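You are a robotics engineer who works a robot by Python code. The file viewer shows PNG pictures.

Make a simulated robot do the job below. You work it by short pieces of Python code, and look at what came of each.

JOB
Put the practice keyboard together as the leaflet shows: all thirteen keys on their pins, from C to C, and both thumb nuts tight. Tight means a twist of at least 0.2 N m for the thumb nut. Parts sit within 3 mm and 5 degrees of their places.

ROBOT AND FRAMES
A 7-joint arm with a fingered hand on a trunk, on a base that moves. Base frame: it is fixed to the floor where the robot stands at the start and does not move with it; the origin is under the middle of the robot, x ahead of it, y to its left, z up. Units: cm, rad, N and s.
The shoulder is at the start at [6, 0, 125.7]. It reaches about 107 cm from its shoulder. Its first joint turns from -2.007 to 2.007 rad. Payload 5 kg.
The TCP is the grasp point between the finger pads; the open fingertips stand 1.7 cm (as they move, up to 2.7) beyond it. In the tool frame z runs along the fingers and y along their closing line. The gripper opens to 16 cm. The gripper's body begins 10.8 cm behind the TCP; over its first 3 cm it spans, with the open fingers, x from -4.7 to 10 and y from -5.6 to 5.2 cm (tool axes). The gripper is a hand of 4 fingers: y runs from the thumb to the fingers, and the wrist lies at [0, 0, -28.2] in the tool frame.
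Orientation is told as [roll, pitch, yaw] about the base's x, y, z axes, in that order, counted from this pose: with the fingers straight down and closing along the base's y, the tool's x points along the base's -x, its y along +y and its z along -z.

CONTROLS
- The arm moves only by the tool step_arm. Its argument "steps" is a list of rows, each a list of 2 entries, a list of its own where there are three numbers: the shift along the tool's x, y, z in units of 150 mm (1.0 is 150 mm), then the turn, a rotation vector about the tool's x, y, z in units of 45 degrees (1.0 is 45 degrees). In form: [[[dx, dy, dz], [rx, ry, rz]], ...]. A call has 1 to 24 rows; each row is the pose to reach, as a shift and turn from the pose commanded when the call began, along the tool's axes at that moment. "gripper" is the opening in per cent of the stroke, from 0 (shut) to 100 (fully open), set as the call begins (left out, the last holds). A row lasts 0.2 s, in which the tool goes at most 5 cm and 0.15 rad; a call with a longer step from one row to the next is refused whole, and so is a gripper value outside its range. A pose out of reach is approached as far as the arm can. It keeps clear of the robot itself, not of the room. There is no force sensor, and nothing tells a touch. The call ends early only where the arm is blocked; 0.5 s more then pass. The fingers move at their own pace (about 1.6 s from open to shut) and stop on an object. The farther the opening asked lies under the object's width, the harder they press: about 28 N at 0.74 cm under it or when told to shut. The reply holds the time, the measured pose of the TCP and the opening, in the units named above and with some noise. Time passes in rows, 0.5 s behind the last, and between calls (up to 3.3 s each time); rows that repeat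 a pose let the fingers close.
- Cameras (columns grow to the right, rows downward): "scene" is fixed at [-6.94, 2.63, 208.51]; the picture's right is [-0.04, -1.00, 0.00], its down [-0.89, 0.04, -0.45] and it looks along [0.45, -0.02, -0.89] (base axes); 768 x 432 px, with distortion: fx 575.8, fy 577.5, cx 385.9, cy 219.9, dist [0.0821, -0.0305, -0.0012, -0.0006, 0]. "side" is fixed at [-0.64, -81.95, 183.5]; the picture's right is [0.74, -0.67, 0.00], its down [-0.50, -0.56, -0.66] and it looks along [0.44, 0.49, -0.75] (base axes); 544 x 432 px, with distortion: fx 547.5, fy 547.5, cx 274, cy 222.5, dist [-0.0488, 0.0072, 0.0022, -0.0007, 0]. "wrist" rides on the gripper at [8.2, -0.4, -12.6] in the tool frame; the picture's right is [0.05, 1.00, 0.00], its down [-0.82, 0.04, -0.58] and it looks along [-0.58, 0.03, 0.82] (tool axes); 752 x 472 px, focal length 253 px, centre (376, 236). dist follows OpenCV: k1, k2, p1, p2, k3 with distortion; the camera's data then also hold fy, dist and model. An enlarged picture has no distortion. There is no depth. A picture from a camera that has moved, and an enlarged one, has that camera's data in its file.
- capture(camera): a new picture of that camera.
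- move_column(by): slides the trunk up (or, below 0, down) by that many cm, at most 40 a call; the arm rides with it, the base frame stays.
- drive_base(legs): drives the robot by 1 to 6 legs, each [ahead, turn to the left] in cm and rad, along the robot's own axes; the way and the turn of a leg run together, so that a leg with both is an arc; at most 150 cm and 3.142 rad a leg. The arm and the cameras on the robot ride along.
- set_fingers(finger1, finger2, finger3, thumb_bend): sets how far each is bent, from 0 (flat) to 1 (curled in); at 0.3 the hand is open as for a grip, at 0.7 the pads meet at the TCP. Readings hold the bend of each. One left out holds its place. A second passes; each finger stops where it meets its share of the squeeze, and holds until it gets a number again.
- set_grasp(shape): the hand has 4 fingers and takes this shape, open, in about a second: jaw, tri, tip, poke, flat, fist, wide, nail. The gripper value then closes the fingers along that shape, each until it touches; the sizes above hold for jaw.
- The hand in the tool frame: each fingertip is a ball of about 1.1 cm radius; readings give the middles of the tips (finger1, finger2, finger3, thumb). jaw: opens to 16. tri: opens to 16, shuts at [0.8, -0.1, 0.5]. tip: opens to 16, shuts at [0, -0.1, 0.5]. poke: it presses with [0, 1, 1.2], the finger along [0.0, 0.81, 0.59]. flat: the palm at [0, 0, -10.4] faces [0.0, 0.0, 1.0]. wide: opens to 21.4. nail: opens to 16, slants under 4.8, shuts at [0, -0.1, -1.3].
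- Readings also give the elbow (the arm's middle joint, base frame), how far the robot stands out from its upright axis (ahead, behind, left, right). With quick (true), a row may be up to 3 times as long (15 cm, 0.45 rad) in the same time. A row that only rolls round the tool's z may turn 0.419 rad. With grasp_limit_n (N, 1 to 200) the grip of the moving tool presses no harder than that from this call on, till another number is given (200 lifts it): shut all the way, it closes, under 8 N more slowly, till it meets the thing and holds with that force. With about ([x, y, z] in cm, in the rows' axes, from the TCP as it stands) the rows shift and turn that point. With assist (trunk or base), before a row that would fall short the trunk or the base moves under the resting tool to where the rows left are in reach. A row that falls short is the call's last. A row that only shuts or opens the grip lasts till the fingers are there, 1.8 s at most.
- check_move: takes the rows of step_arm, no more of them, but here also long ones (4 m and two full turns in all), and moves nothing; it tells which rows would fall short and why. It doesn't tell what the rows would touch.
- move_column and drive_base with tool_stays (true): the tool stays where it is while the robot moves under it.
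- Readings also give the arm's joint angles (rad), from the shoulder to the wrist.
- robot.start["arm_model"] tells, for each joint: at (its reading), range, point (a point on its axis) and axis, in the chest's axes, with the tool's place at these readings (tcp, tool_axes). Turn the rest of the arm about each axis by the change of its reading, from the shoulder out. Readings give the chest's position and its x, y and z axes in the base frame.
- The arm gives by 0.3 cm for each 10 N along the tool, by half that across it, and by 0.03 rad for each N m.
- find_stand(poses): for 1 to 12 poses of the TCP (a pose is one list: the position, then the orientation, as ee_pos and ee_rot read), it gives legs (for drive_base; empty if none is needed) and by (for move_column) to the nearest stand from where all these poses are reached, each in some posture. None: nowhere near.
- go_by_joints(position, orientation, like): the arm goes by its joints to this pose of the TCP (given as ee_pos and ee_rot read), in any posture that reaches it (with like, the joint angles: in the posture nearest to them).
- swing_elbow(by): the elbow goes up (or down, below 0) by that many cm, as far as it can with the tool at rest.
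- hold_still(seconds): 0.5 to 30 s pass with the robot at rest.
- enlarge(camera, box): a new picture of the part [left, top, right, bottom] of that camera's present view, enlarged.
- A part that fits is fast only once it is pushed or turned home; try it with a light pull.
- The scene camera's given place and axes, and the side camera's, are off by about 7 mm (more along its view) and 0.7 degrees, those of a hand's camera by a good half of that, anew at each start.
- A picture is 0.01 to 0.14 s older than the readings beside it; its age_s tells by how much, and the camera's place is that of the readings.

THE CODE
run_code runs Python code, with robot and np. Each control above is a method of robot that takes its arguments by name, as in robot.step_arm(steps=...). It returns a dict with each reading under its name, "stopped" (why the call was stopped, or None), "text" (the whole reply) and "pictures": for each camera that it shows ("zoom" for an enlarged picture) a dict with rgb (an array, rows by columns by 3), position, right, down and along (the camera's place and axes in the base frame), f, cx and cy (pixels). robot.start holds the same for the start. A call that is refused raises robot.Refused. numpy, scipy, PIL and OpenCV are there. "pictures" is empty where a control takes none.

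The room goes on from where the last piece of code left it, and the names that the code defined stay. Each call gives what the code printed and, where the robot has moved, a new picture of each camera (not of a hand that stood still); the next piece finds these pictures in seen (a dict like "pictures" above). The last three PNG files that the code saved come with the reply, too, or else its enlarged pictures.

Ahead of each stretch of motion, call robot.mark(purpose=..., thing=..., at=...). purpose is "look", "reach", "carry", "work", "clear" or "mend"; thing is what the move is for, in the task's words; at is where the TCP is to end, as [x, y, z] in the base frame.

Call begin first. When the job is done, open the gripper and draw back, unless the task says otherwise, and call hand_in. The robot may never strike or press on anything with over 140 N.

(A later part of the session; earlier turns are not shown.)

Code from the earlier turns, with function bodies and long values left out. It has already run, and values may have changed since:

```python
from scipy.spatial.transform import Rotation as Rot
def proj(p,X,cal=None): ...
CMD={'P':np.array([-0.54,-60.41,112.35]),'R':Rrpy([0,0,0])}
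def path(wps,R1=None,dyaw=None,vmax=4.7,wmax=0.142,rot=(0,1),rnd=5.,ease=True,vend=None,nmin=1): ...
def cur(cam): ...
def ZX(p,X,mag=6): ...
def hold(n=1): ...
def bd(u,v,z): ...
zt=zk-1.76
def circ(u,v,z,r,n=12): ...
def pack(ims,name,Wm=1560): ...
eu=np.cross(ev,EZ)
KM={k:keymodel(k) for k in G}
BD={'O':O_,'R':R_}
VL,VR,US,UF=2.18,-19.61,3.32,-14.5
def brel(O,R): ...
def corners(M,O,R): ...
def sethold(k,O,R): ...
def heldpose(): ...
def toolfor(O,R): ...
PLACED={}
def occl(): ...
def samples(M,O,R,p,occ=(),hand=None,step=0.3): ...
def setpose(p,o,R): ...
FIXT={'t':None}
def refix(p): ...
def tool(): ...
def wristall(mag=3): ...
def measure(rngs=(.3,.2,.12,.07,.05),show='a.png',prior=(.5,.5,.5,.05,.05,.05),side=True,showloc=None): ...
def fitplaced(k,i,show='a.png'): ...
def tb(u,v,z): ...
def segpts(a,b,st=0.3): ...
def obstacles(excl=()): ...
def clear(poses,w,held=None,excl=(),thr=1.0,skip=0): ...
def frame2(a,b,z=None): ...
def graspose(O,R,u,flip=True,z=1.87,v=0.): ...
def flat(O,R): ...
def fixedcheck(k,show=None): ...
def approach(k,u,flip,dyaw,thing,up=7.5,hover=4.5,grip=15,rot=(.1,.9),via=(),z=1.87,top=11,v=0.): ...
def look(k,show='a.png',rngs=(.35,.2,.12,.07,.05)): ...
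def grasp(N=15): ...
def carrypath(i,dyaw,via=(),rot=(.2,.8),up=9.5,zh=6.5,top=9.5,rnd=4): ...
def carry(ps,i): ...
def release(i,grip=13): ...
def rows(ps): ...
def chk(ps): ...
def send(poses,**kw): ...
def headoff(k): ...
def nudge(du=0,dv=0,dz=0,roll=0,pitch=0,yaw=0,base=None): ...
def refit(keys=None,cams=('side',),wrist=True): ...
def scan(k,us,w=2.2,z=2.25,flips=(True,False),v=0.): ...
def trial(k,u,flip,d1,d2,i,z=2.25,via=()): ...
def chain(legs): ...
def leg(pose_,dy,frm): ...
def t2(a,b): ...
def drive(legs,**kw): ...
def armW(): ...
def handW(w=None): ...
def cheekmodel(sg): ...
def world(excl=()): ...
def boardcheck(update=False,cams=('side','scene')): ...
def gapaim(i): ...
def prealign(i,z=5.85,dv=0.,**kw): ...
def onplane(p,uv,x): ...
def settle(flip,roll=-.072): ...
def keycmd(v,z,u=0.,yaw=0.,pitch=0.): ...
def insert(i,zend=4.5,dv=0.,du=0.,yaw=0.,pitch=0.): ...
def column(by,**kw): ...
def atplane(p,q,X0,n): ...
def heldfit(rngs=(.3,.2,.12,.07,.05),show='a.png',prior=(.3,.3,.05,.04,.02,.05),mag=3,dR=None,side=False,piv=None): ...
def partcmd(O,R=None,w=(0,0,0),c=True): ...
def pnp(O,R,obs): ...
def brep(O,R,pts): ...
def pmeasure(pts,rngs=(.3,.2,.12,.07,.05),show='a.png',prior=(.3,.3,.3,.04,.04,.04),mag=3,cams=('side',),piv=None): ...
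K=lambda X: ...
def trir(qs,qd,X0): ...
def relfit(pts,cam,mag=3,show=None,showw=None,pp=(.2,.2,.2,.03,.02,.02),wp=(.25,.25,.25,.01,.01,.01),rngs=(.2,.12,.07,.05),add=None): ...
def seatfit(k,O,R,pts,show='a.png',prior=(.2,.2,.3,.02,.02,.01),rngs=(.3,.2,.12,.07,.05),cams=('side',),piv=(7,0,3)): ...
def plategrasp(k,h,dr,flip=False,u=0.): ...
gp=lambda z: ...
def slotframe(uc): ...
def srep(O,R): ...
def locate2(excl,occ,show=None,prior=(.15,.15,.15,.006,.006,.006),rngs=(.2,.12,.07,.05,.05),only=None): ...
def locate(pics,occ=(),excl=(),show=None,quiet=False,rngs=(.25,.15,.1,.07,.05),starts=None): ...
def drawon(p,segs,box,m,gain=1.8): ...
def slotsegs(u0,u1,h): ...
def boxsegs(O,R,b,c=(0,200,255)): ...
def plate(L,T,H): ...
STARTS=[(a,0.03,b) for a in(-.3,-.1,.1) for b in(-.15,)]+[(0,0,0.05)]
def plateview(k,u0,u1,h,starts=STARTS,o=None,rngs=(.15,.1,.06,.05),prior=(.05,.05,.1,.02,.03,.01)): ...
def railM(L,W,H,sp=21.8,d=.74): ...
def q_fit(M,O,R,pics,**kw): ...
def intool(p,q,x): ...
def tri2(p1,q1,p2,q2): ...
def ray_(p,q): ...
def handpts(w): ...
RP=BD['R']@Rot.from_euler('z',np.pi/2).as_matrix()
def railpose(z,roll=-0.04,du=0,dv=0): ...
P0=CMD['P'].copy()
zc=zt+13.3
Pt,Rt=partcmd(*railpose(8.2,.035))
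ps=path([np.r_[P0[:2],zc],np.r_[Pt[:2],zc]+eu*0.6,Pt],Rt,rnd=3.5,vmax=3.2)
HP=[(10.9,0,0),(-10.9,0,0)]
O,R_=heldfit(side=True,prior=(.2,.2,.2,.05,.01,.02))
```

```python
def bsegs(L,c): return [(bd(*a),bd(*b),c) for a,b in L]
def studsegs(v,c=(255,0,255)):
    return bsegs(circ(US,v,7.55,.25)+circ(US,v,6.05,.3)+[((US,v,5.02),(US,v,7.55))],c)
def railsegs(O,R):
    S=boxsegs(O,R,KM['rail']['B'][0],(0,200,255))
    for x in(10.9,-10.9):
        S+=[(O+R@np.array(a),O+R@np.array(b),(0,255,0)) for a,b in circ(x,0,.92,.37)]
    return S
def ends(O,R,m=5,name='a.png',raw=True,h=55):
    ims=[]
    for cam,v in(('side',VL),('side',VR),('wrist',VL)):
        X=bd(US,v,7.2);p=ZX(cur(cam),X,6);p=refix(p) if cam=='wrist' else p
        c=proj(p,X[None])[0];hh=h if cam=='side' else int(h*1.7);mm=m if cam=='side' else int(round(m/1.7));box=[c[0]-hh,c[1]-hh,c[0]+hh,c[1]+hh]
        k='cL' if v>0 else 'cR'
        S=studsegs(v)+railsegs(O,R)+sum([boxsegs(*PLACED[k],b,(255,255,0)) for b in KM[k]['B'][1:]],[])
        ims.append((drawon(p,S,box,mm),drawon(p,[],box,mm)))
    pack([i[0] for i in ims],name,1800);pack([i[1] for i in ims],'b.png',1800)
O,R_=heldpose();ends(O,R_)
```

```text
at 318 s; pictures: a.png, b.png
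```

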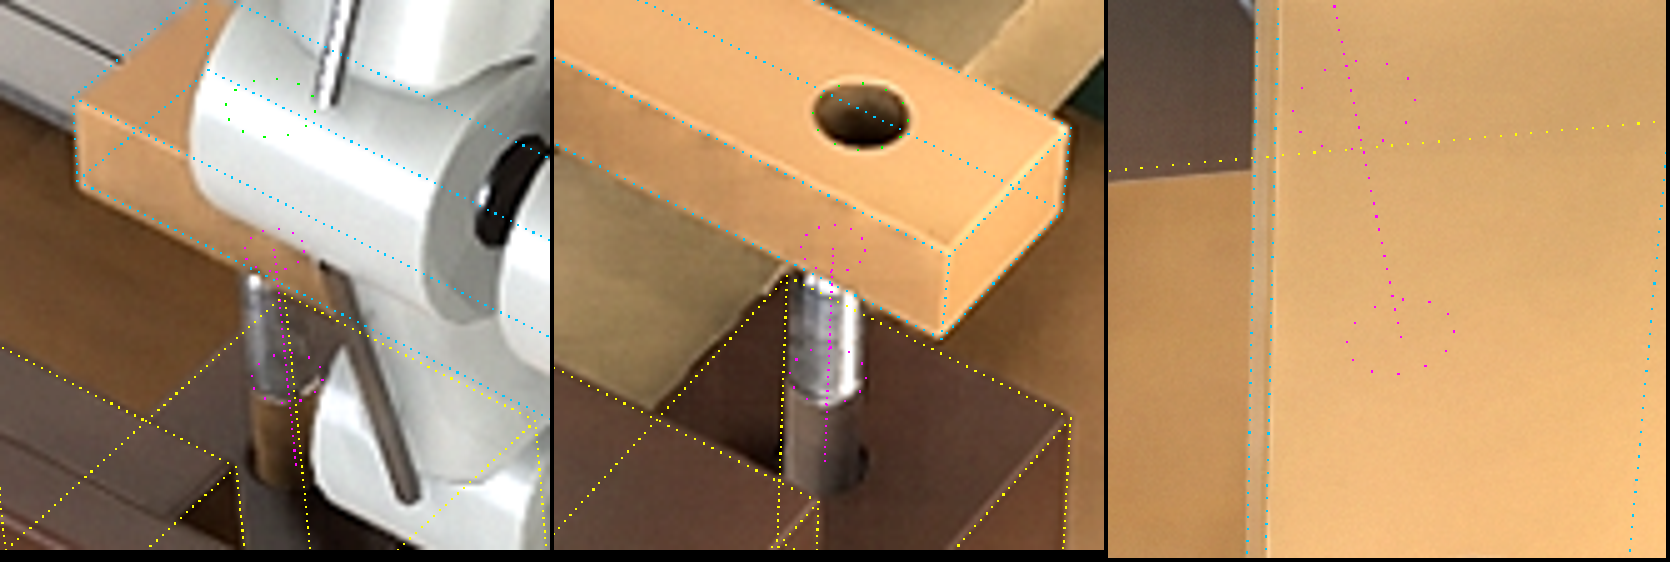

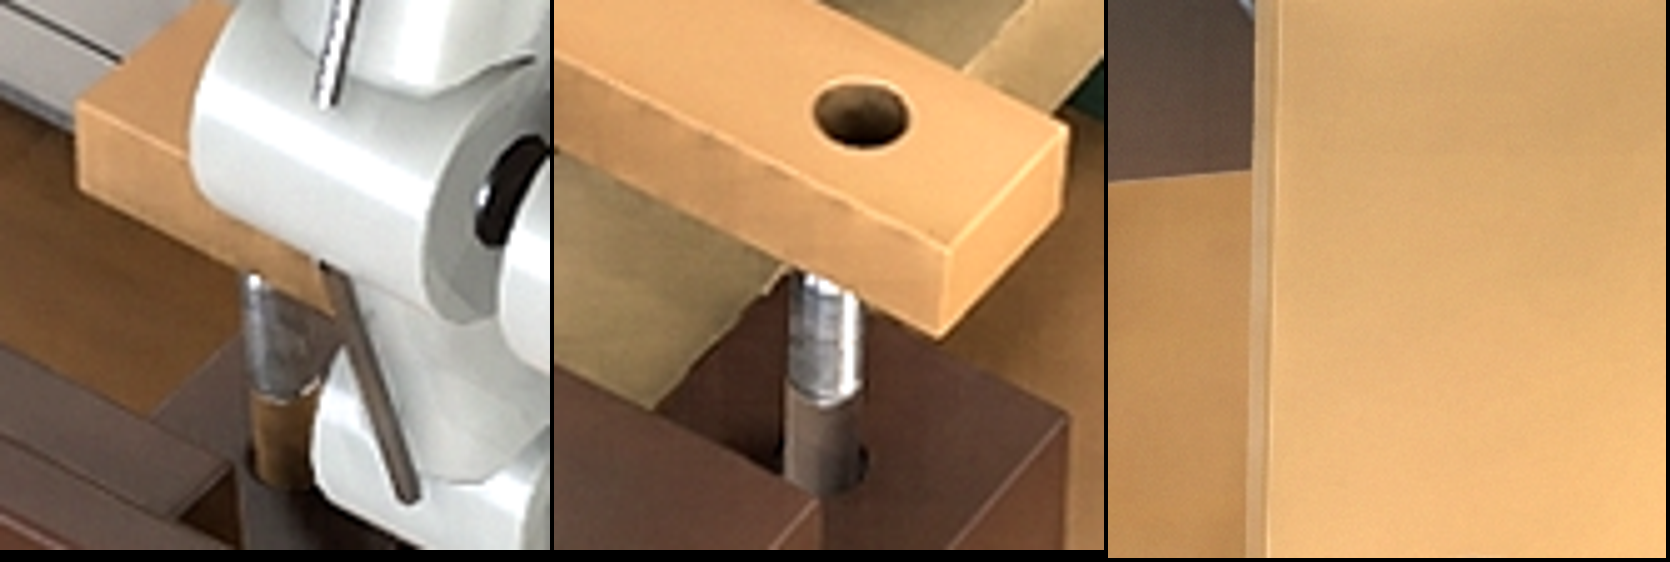

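```python
def railmeasure(m=5):
    FIXT['t']=None;O,R_=heldpose();locate(wristall(),occ=[(KM['rail'],O,R_)],excl=['rail'],starts=STARTS[1:])
    O,R_=heldfit(side=True,prior=(.08,.08,.08,.015,.004,.004),rngs=(.2,.12,.07,.05),show='c.png');brep(O,R_,HP);ends(O,R_);return O,R_
TG=dict(du=-.03,dv=.02,roll=.055)
Pt,Rt=partcmd(*railpose(7.88,**TG));send(path([Pt],Rt,nmin=2))
O,R_=railmeasure()
```

```text
t 319.1 stop None pos [58.91 -6.53 88.86] err [-0.24  0.06 -0.12] roterr [ 0.002 -0.     0.001] open 1.6 q [-0.82  1.67 -1.13  1.8  -1.11 -1.48 -0.68] chest 138.23
  tips [[2.93, 1.65, 0.54], [-0.02, 1.72, 0.71], [-2.91, 1.69, 0.59], [0.01, -2.01, 0.39]]
start [-0.1   0.03 -0.15] total [-0.139  0.17  -0.063]  [0.001 0.    0.002]  inl 595 / 1076
start [ 0.1   0.03 -0.15] total [ 0.016  0.183 -0.105]  [-0.002 -0.006  0.002]  inl 442 / 1074
start [0.   0.   0.05] total [-0.136  0.162 -0.058]  [0.002 0.001 0.003]  inl 583 / 1075
fit d [ 0.01   0.003 -0.013] [-0.003 -0.     0.   ] sd [0.011 0.004 0.007] [0.005 0.001 0.   ] inl 336 / 368
 in tool [ 2.659 -0.121  1.172] [-0.124  0.004  0.007] [-0.124 -0.004  0.007]
 rot [0.042 0.044 1.577] [[3.25, 2.265, 7.843], [3.405, -19.535, 7.861]]
at 319 s; pictures: scene, wrist, side, c.png, a.png, b.png
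```

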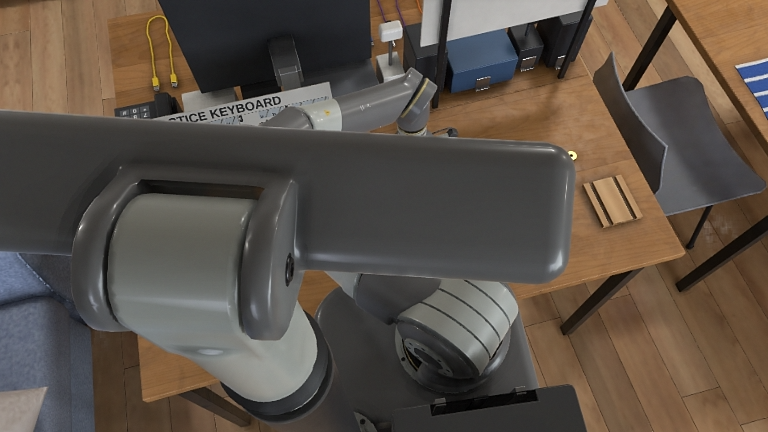

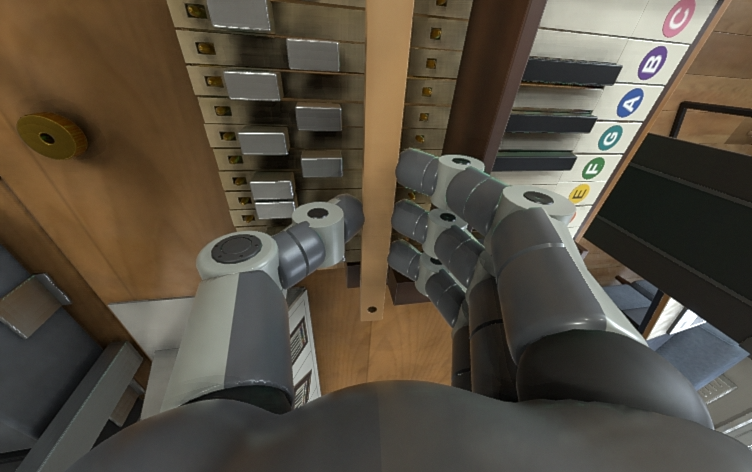

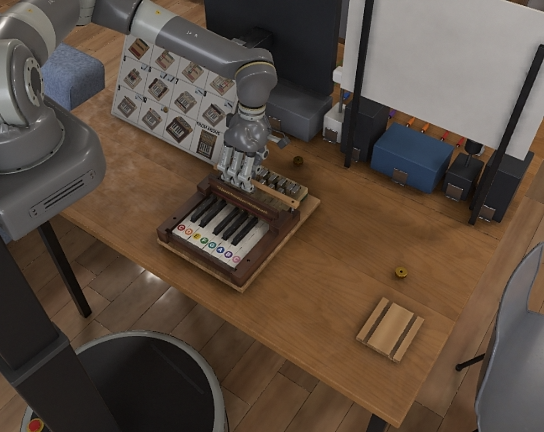

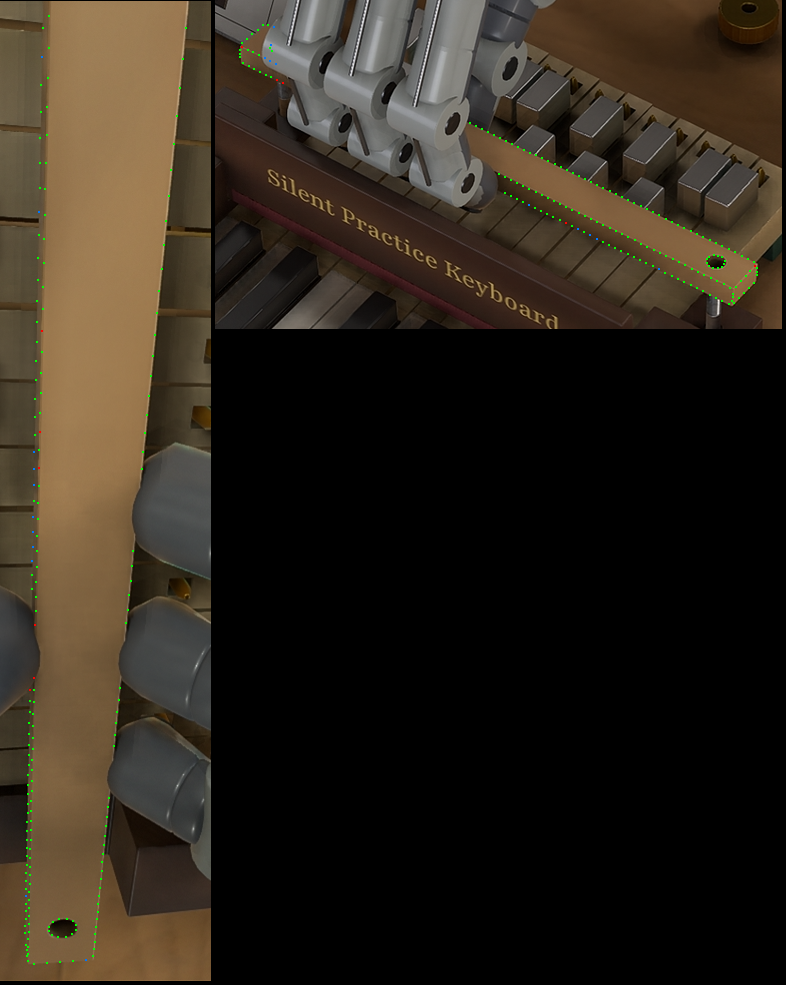

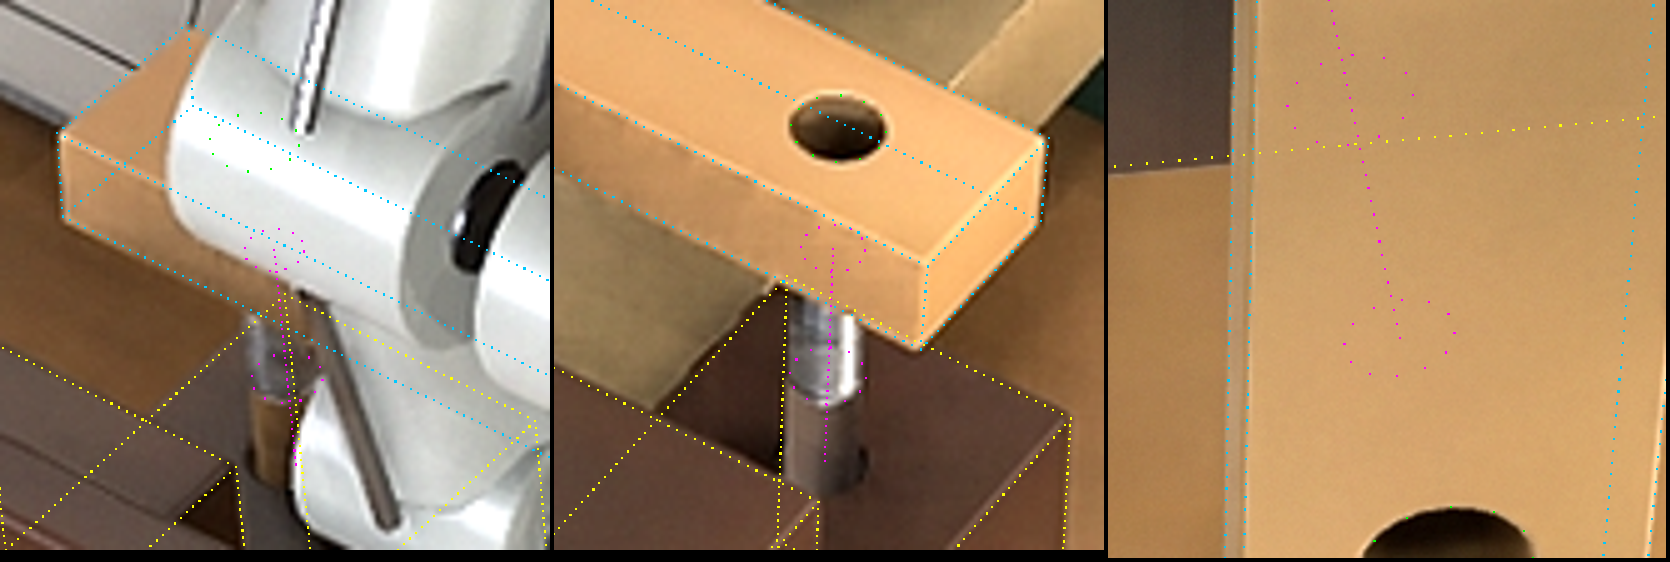

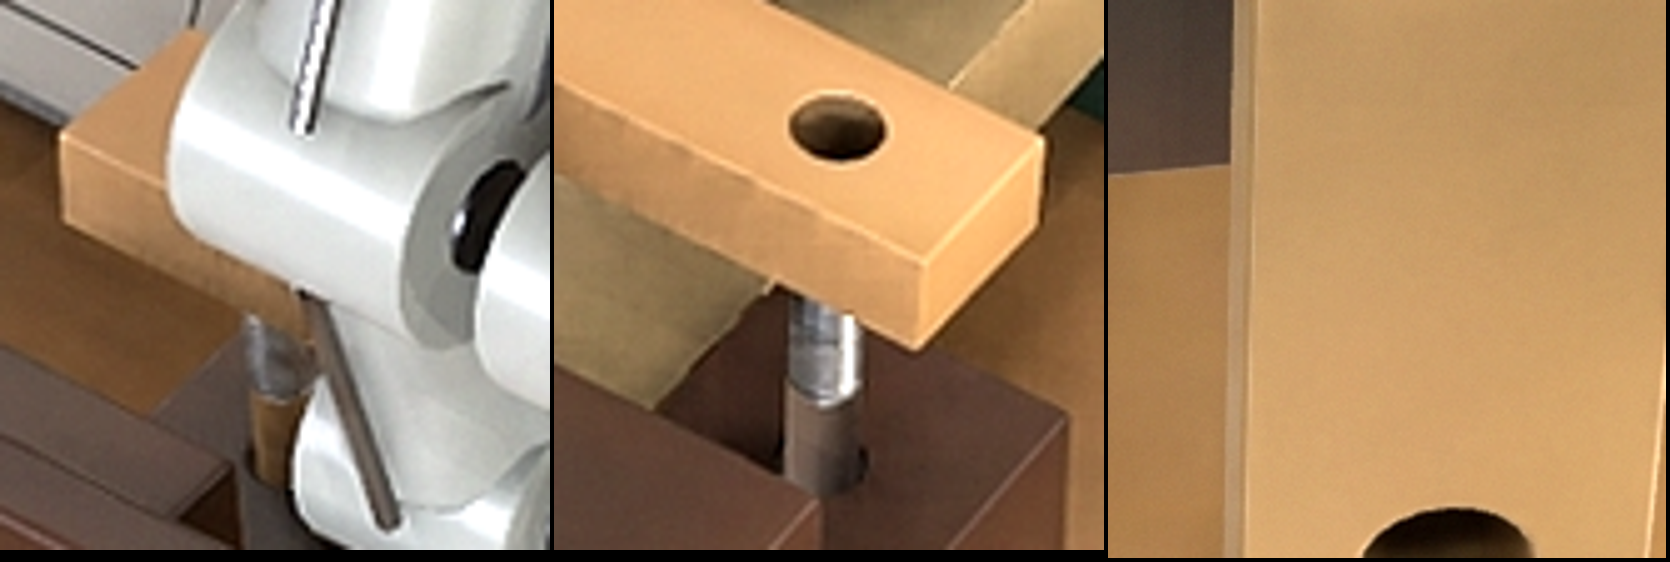

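```python
relfit(HP,'wrist',pp=(.05,.05,.05,.01,.005,.01),wp=(.1,.1,.1,.005,.005,.01),showw='a.png')
relfit(HP,'side',pp=(.05,.05,.05,.01,.002,.01),wp=(.1,.1,.1,.002,.002,.004),showw='b.png');
```

```text
fit d [ 0.009  0.01  -0.015] [-0.001  0.001  0.   ] sd [0.004 0.005 0.006] [0.001 0.    0.   ] inl 622 / 1074
fit d [-0.025 -0.005  0.038] [-0.002  0.001  0.   ] sd [0.038 0.005 0.025] [0.006 0.003 0.001] inl 175 / 194
wrist rot [0.039 0.042 1.577] [[3.253, 2.229, 7.89], [3.405, -19.57, 7.925]]
fit d [-0.012  0.002  0.01 ] [ 0.    -0.001  0.   ] sd [0.024 0.019 0.032] [0.001 0.001 0.   ] inl 970 / 1319
fit d [-0.001  0.008 -0.013] [0.002 0.001 0.   ] sd [0.022 0.03  0.034] [0.007 0.001 0.002] inl 164 / 178
side rot [0.043 0.046 1.578] [[3.248, 2.261, 7.811], [3.408, -19.539, 7.854]]
at 319 s; pictures: a.png, b.png
```

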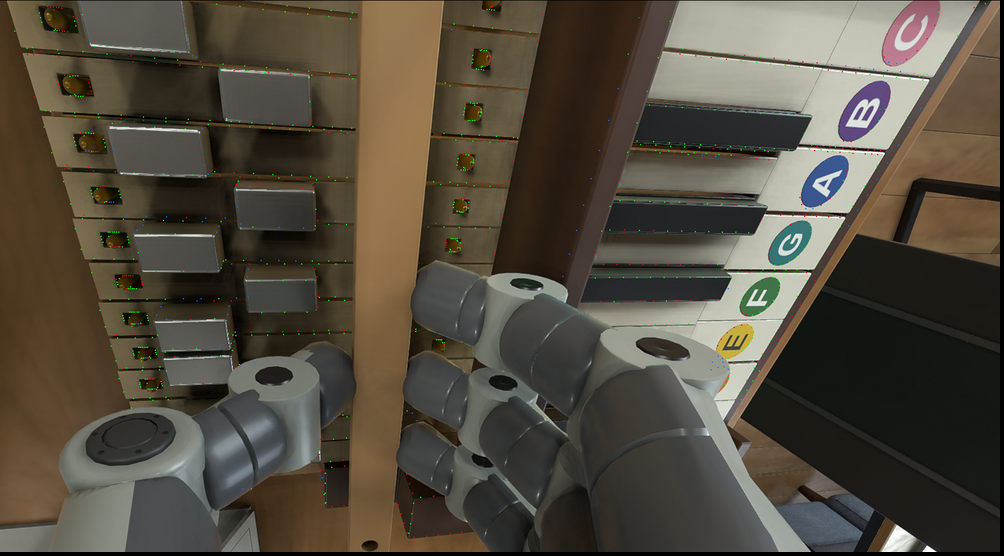

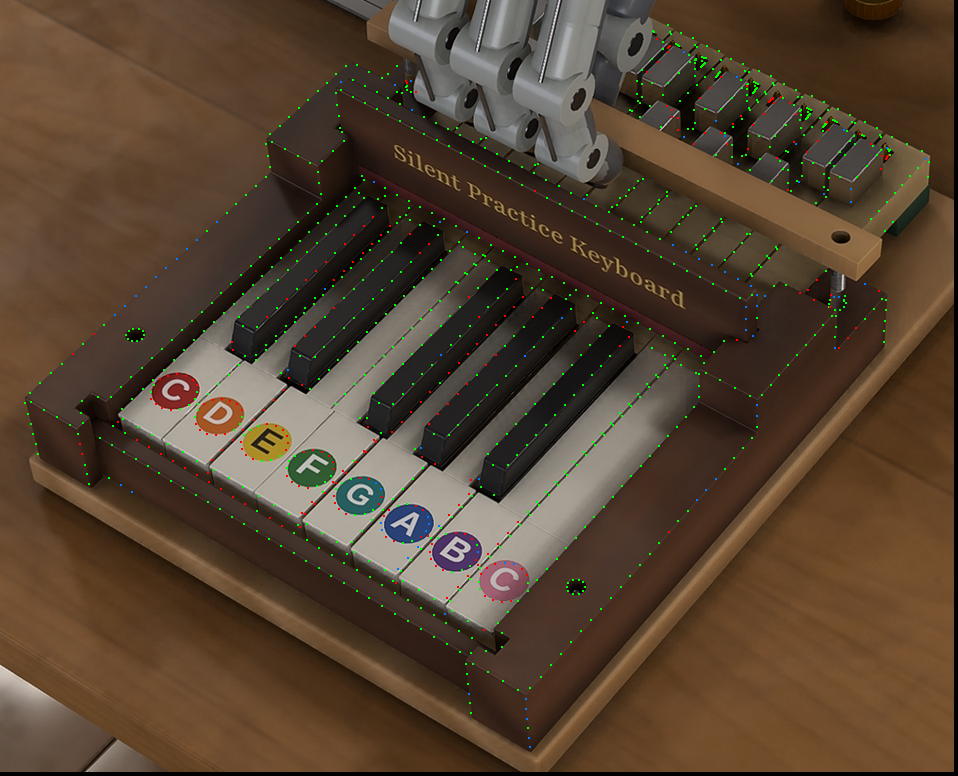

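```python
send([nudge(du=-.01,dv=-.045,dz=-.2,yaw=-.007)])
O,R_=railmeasure()
```

```text
t 319.6 stop None pos [59.   -6.84 88.68] err [-0.15 -0.2  -0.1 ] roterr [ 0.001  0.    -0.001] open 1.6 q [-0.82  1.68 -1.13  1.79 -1.11 -1.47 -0.68] chest 138.23
  tips [[2.93, 1.65, 0.54], [-0.02, 1.72, 0.71], [-2.91, 1.69, 0.59], [0.01, -2.01, 0.39]]
start [-0.1   0.03 -0.15] total [-0.048 -0.035 -0.054]  [-0.001  0.001  0.002]  inl 623 / 1062
start [ 0.1   0.03 -0.15] total [-0.077 -0.011 -0.113]  [-0.005 -0.006  0.001]  inl 503 / 1069
start [0.   0.   0.05] total [-0.052 -0.037 -0.048]  [-0.     0.001  0.002]  inl 617 / 1061
fit d [ 0.016  0.002 -0.01 ] [-0.001 -0.    -0.   ] sd [0.011 0.004 0.007] [0.005 0.001 0.   ] inl 335 / 366
 in tool [ 2.643 -0.122  1.183] [-0.125  0.004  0.007] [-0.125 -0.004  0.007]
 rot [0.041 0.042 1.569] [[3.246, 2.164, 7.647], [3.207, -19.636, 7.659]]
at 320 s; pictures: scene, wrist, side, c.png, a.png, b.png
```

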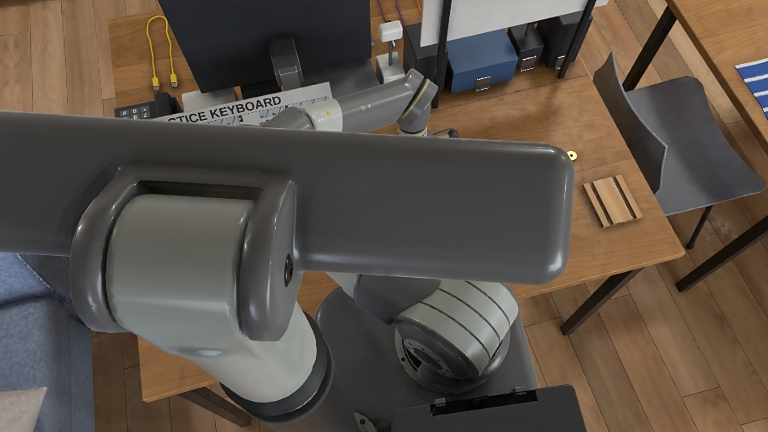

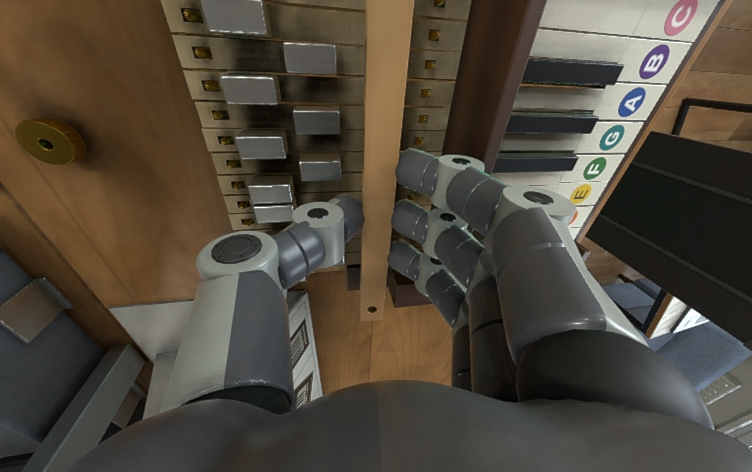

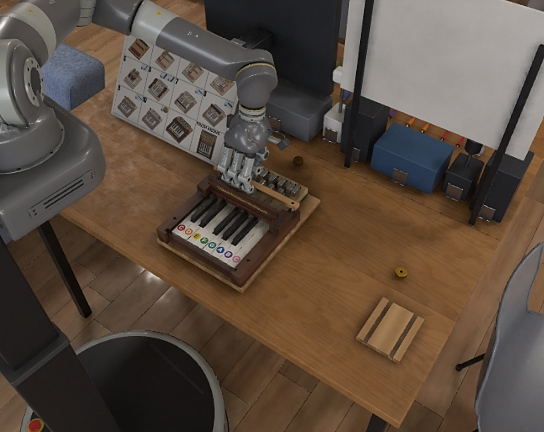

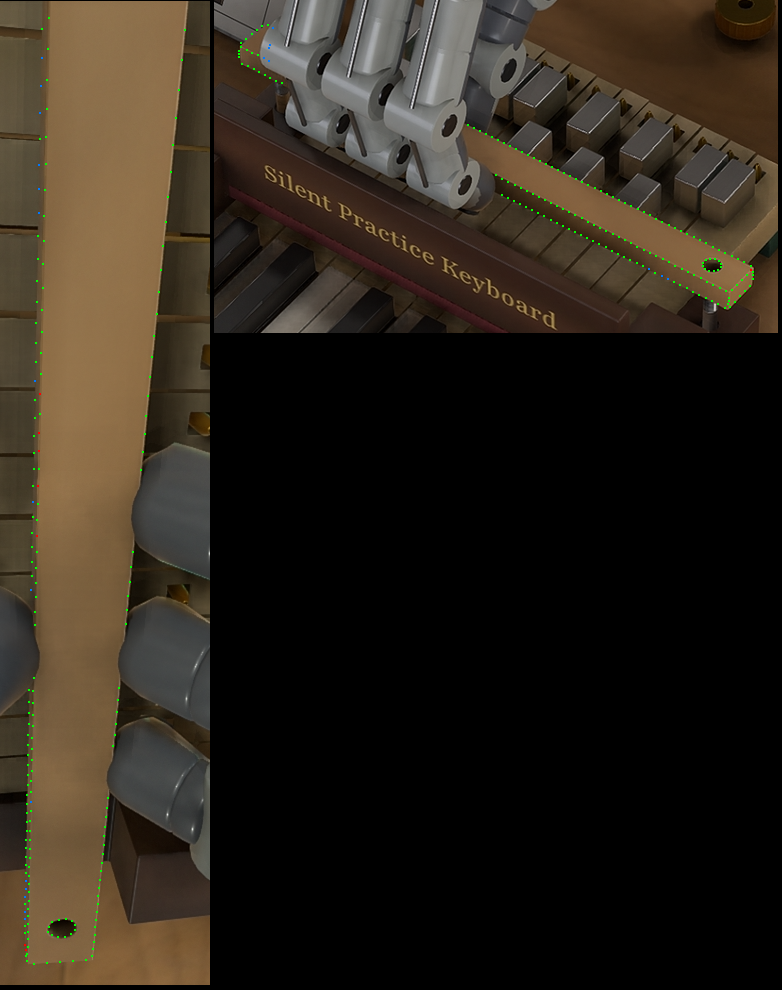

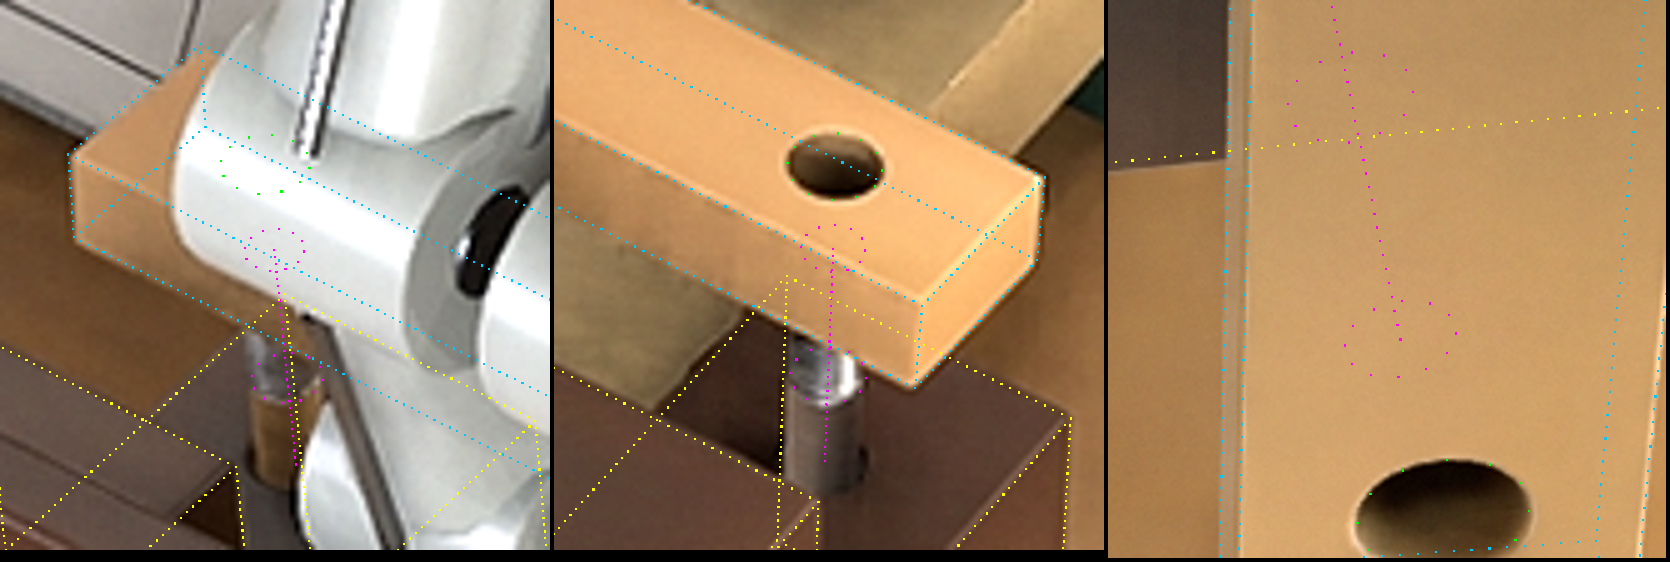

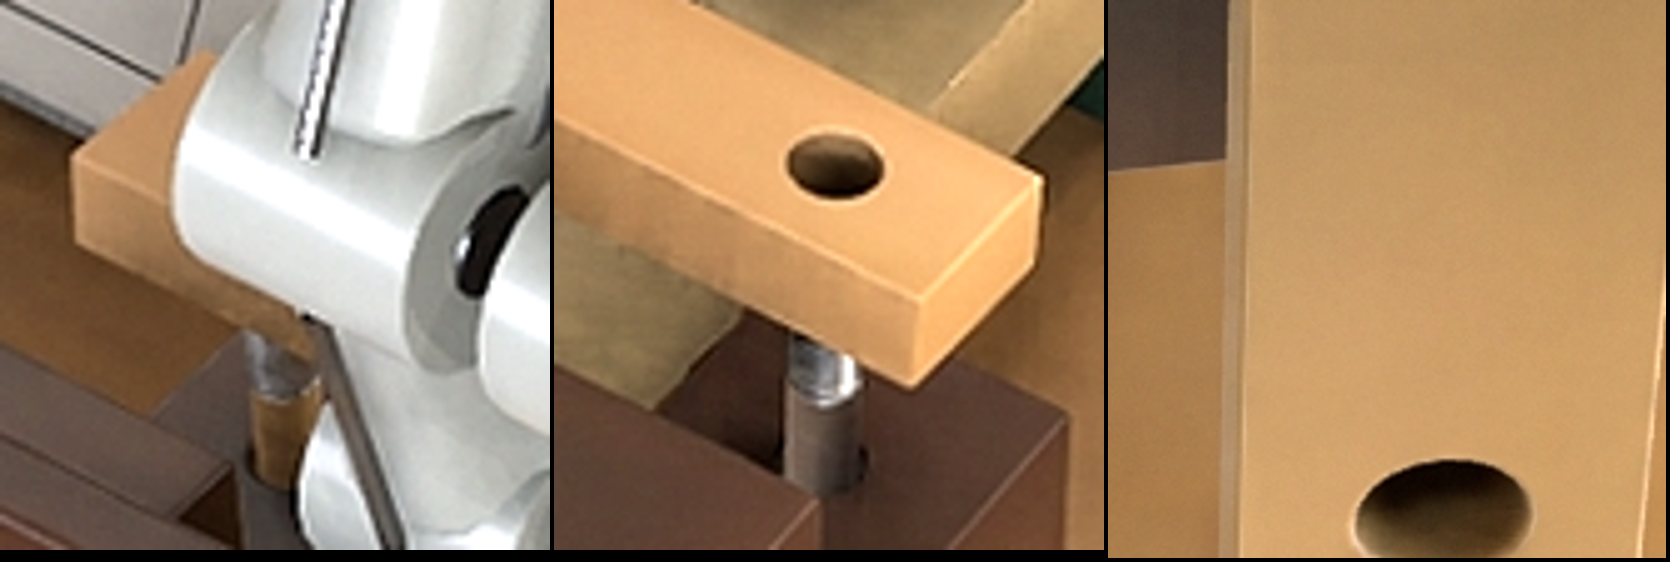

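```python
send([nudge(du=.06,dv=.03,dz=-.08,yaw=.001),nudge(du=.06,dv=.03,dz=-.35,yaw=.001),nudge(du=.06,dv=.03,dz=-.62,yaw=.001)])
FIXT['t']=None;O,R_=heldpose();locate(wristall(),occ=[(KM['rail'],O,R_)],excl=['rail'],starts=STARTS[1:])
O,R_=heldfit(side=True,prior=(.15,.15,.3,.03,.02,.01),rngs=(.35,.2,.12,.07,.05),show='c.png');brep(O,R_,HP);ends(O,R_)
```

```text
t 320.5 stop None pos [59.15 -6.68 88.05] err [-0.05 -0.08 -0.11] roterr [ 0.001  0.    -0.004] open 1.6 q [-0.81  1.69 -1.12  1.78 -1.1  -1.46 -0.67] chest 138.23
  tips [[2.93, 1.65, 0.54], [-0.02, 1.72, 0.71], [-2.91, 1.69, 0.59], [0.01, -2.01, 0.39]]
start [-0.1   0.03 -0.15] total [ 0.002  0.027 -0.052]  [0.    0.001 0.001]  inl 619 / 1033
start [ 0.1   0.03 -0.15] total [ 0.004  0.028 -0.053]  [0.    0.001 0.001]  inl 617 / 1033
start [0.   0.   0.05] total [ 0.002  0.026 -0.048]  [0.001 0.001 0.001]  inl 620 / 1034
fit d [-0.023 -0.005  0.019] [ 0.002 -0.     0.   ] sd [0.011 0.004 0.008] [0.005 0.001 0.   ] inl 326 / 364
 in tool [ 2.665 -0.122  1.164] [-0.123  0.004  0.007] [-0.123 -0.004  0.007]
 rot [0.043 0.044 1.568] [[3.386, 2.204, 7.025], [3.331, -19.596, 7.049]]
at 321 s; pictures: scene, wrist, side, c.png, a.png, b.png
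```

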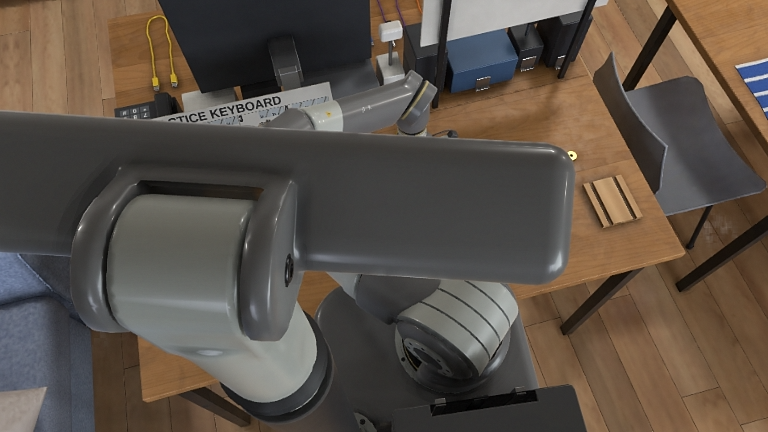

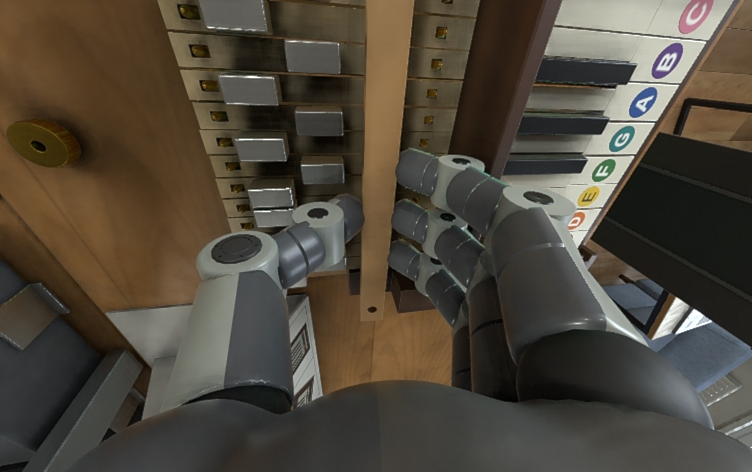

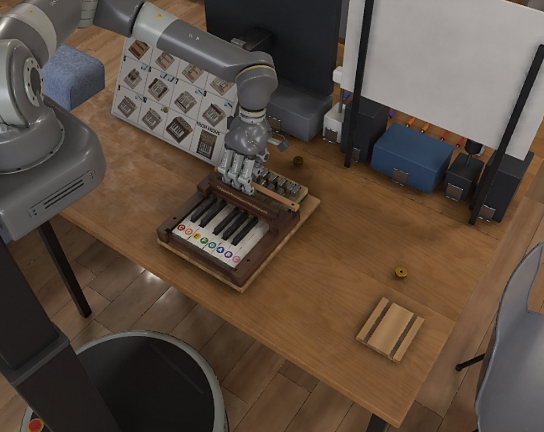

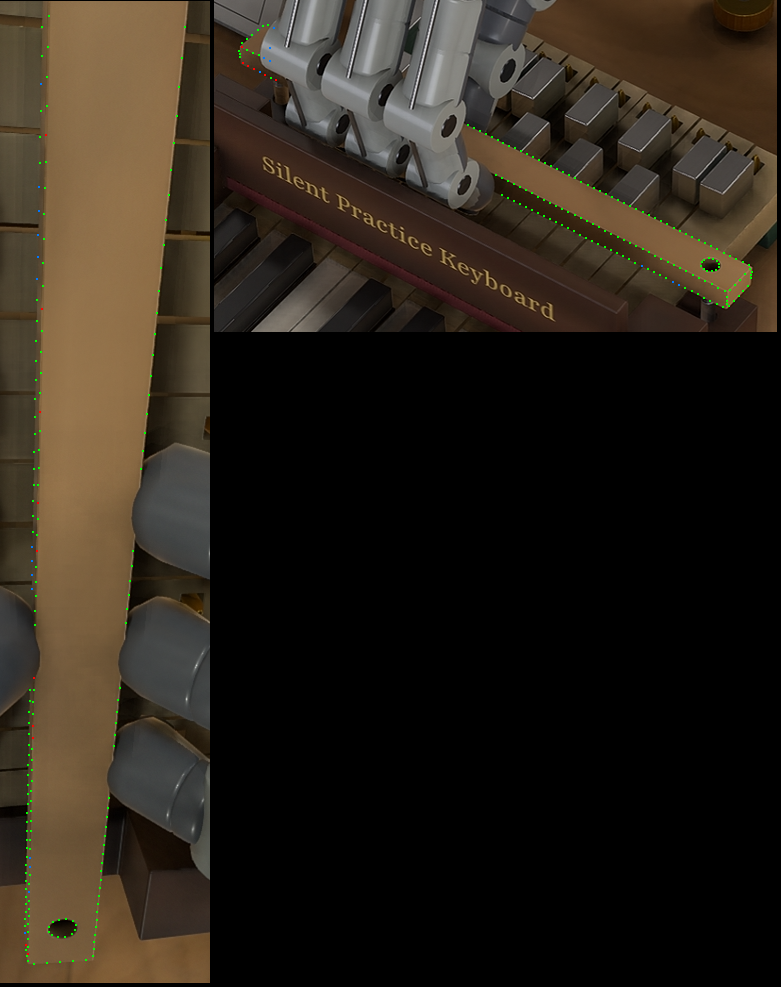

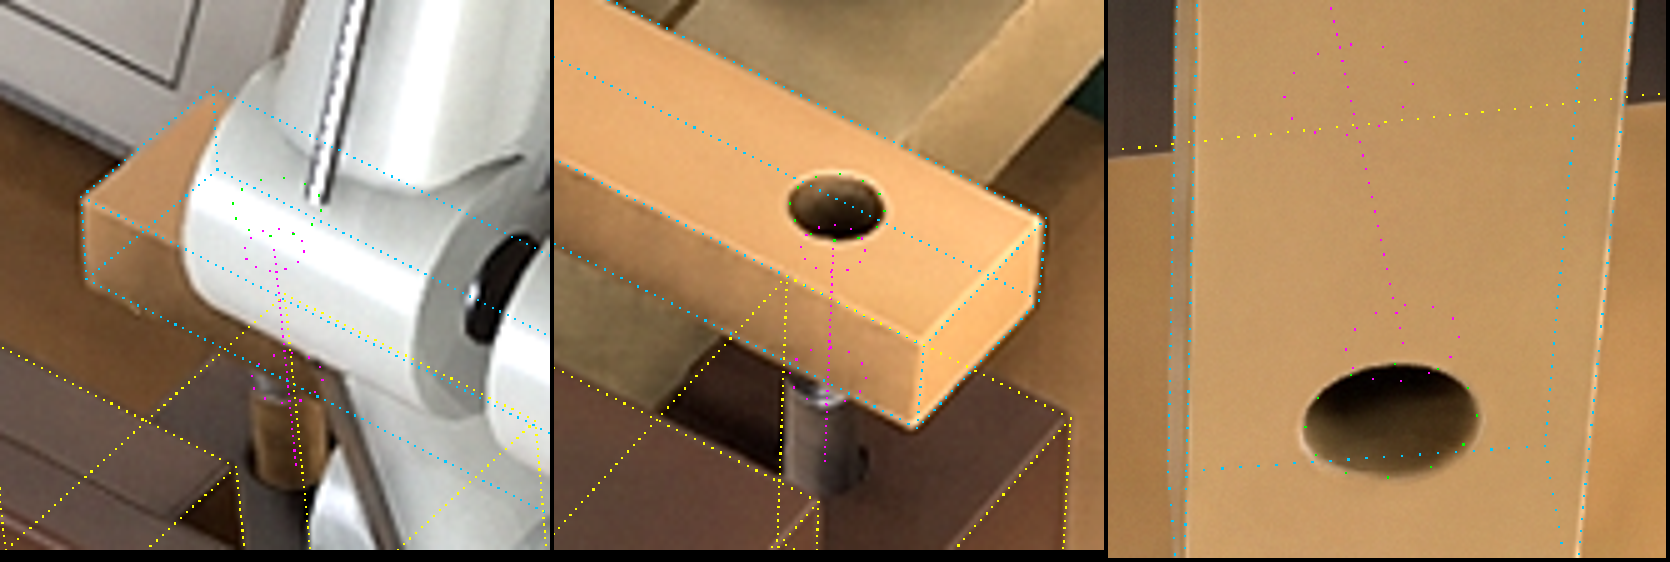

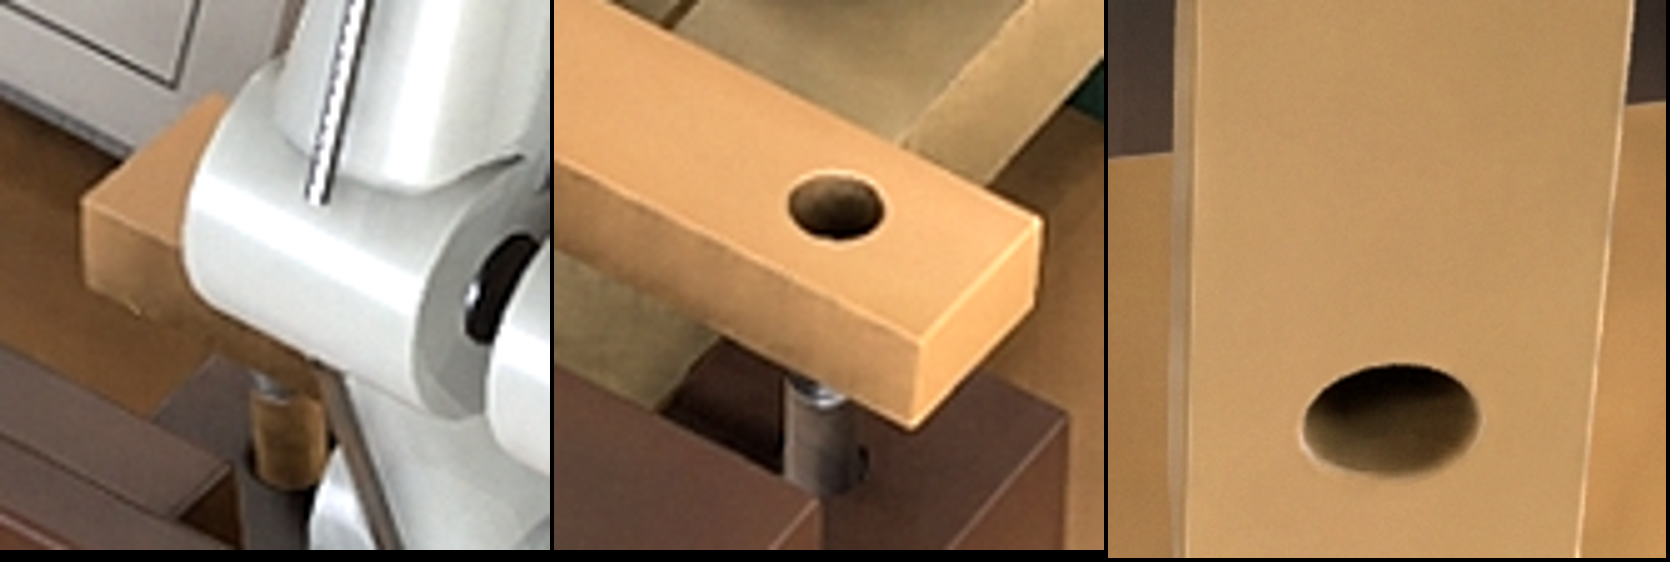

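```python
ps=[nudge(du=-.04,dv=-.005,dz=-z,yaw=.002) for z in(.4,.8,1.1)];clear(ps,1.45,thr=.6)
send(ps)
FIXT['t']=None;O,R_=heldpose();locate(wristall(),occ=[(KM['rail'],O,R_)],excl=['rail'],starts=STARTS[1:])
O,R_=heldfit(side=True,prior=(.15,.15,.3,.03,.02,.01),rngs=(.25,.12,.07,.05),show='c.png');brep(O,R_,HP);ends(O,R_)
```

```text
clearance {('name', 'hand'): (0.27, 3), ('k1', 'hand'): (0.01, 2), ('E', 'hand'): (-0.02, 3)}
t 321.3 stop None pos [59.04 -6.85 86.91] err [-0.12 -0.24 -0.16] roterr [ 0.001 -0.002 -0.004] open 1.6 q [-0.81  1.7  -1.11  1.77 -1.1  -1.45 -0.68] chest 138.24
  tips [[2.93, 1.65, 0.54], [-0.02, 1.72, 0.71], [-2.91, 1.69, 0.59], [0.01, -2.01, 0.39]]
start [-0.1   0.03 -0.15] total [-0.04  -0.119 -0.263]  [ 0.001 -0.001  0.002]  inl 541 / 1000
start [ 0.1   0.03 -0.15] total [-0.042 -0.124 -0.261]  [ 0.001 -0.001  0.002]  inl 555 / 1000
start [0.   0.   0.05] total [-0.04  -0.122 -0.154]  [-0.002  0.007  0.001]  inl 460 / 990
fit d [ 0.005 -0.004 -0.011] [ 0.004 -0.    -0.001] sd [0.012 0.004 0.008] [0.005 0.001 0.   ] inl 334 / 364
 in tool [ 2.66  -0.12   1.177] [-0.119  0.005  0.006] [-0.119 -0.005  0.006]
 rot [0.046 0.048 1.567] [[3.287, 2.217, 6.081], [3.226, -19.583, 6.107]]
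at 321 s; pictures: scene, wrist, side, c.png, a.png, b.png
```

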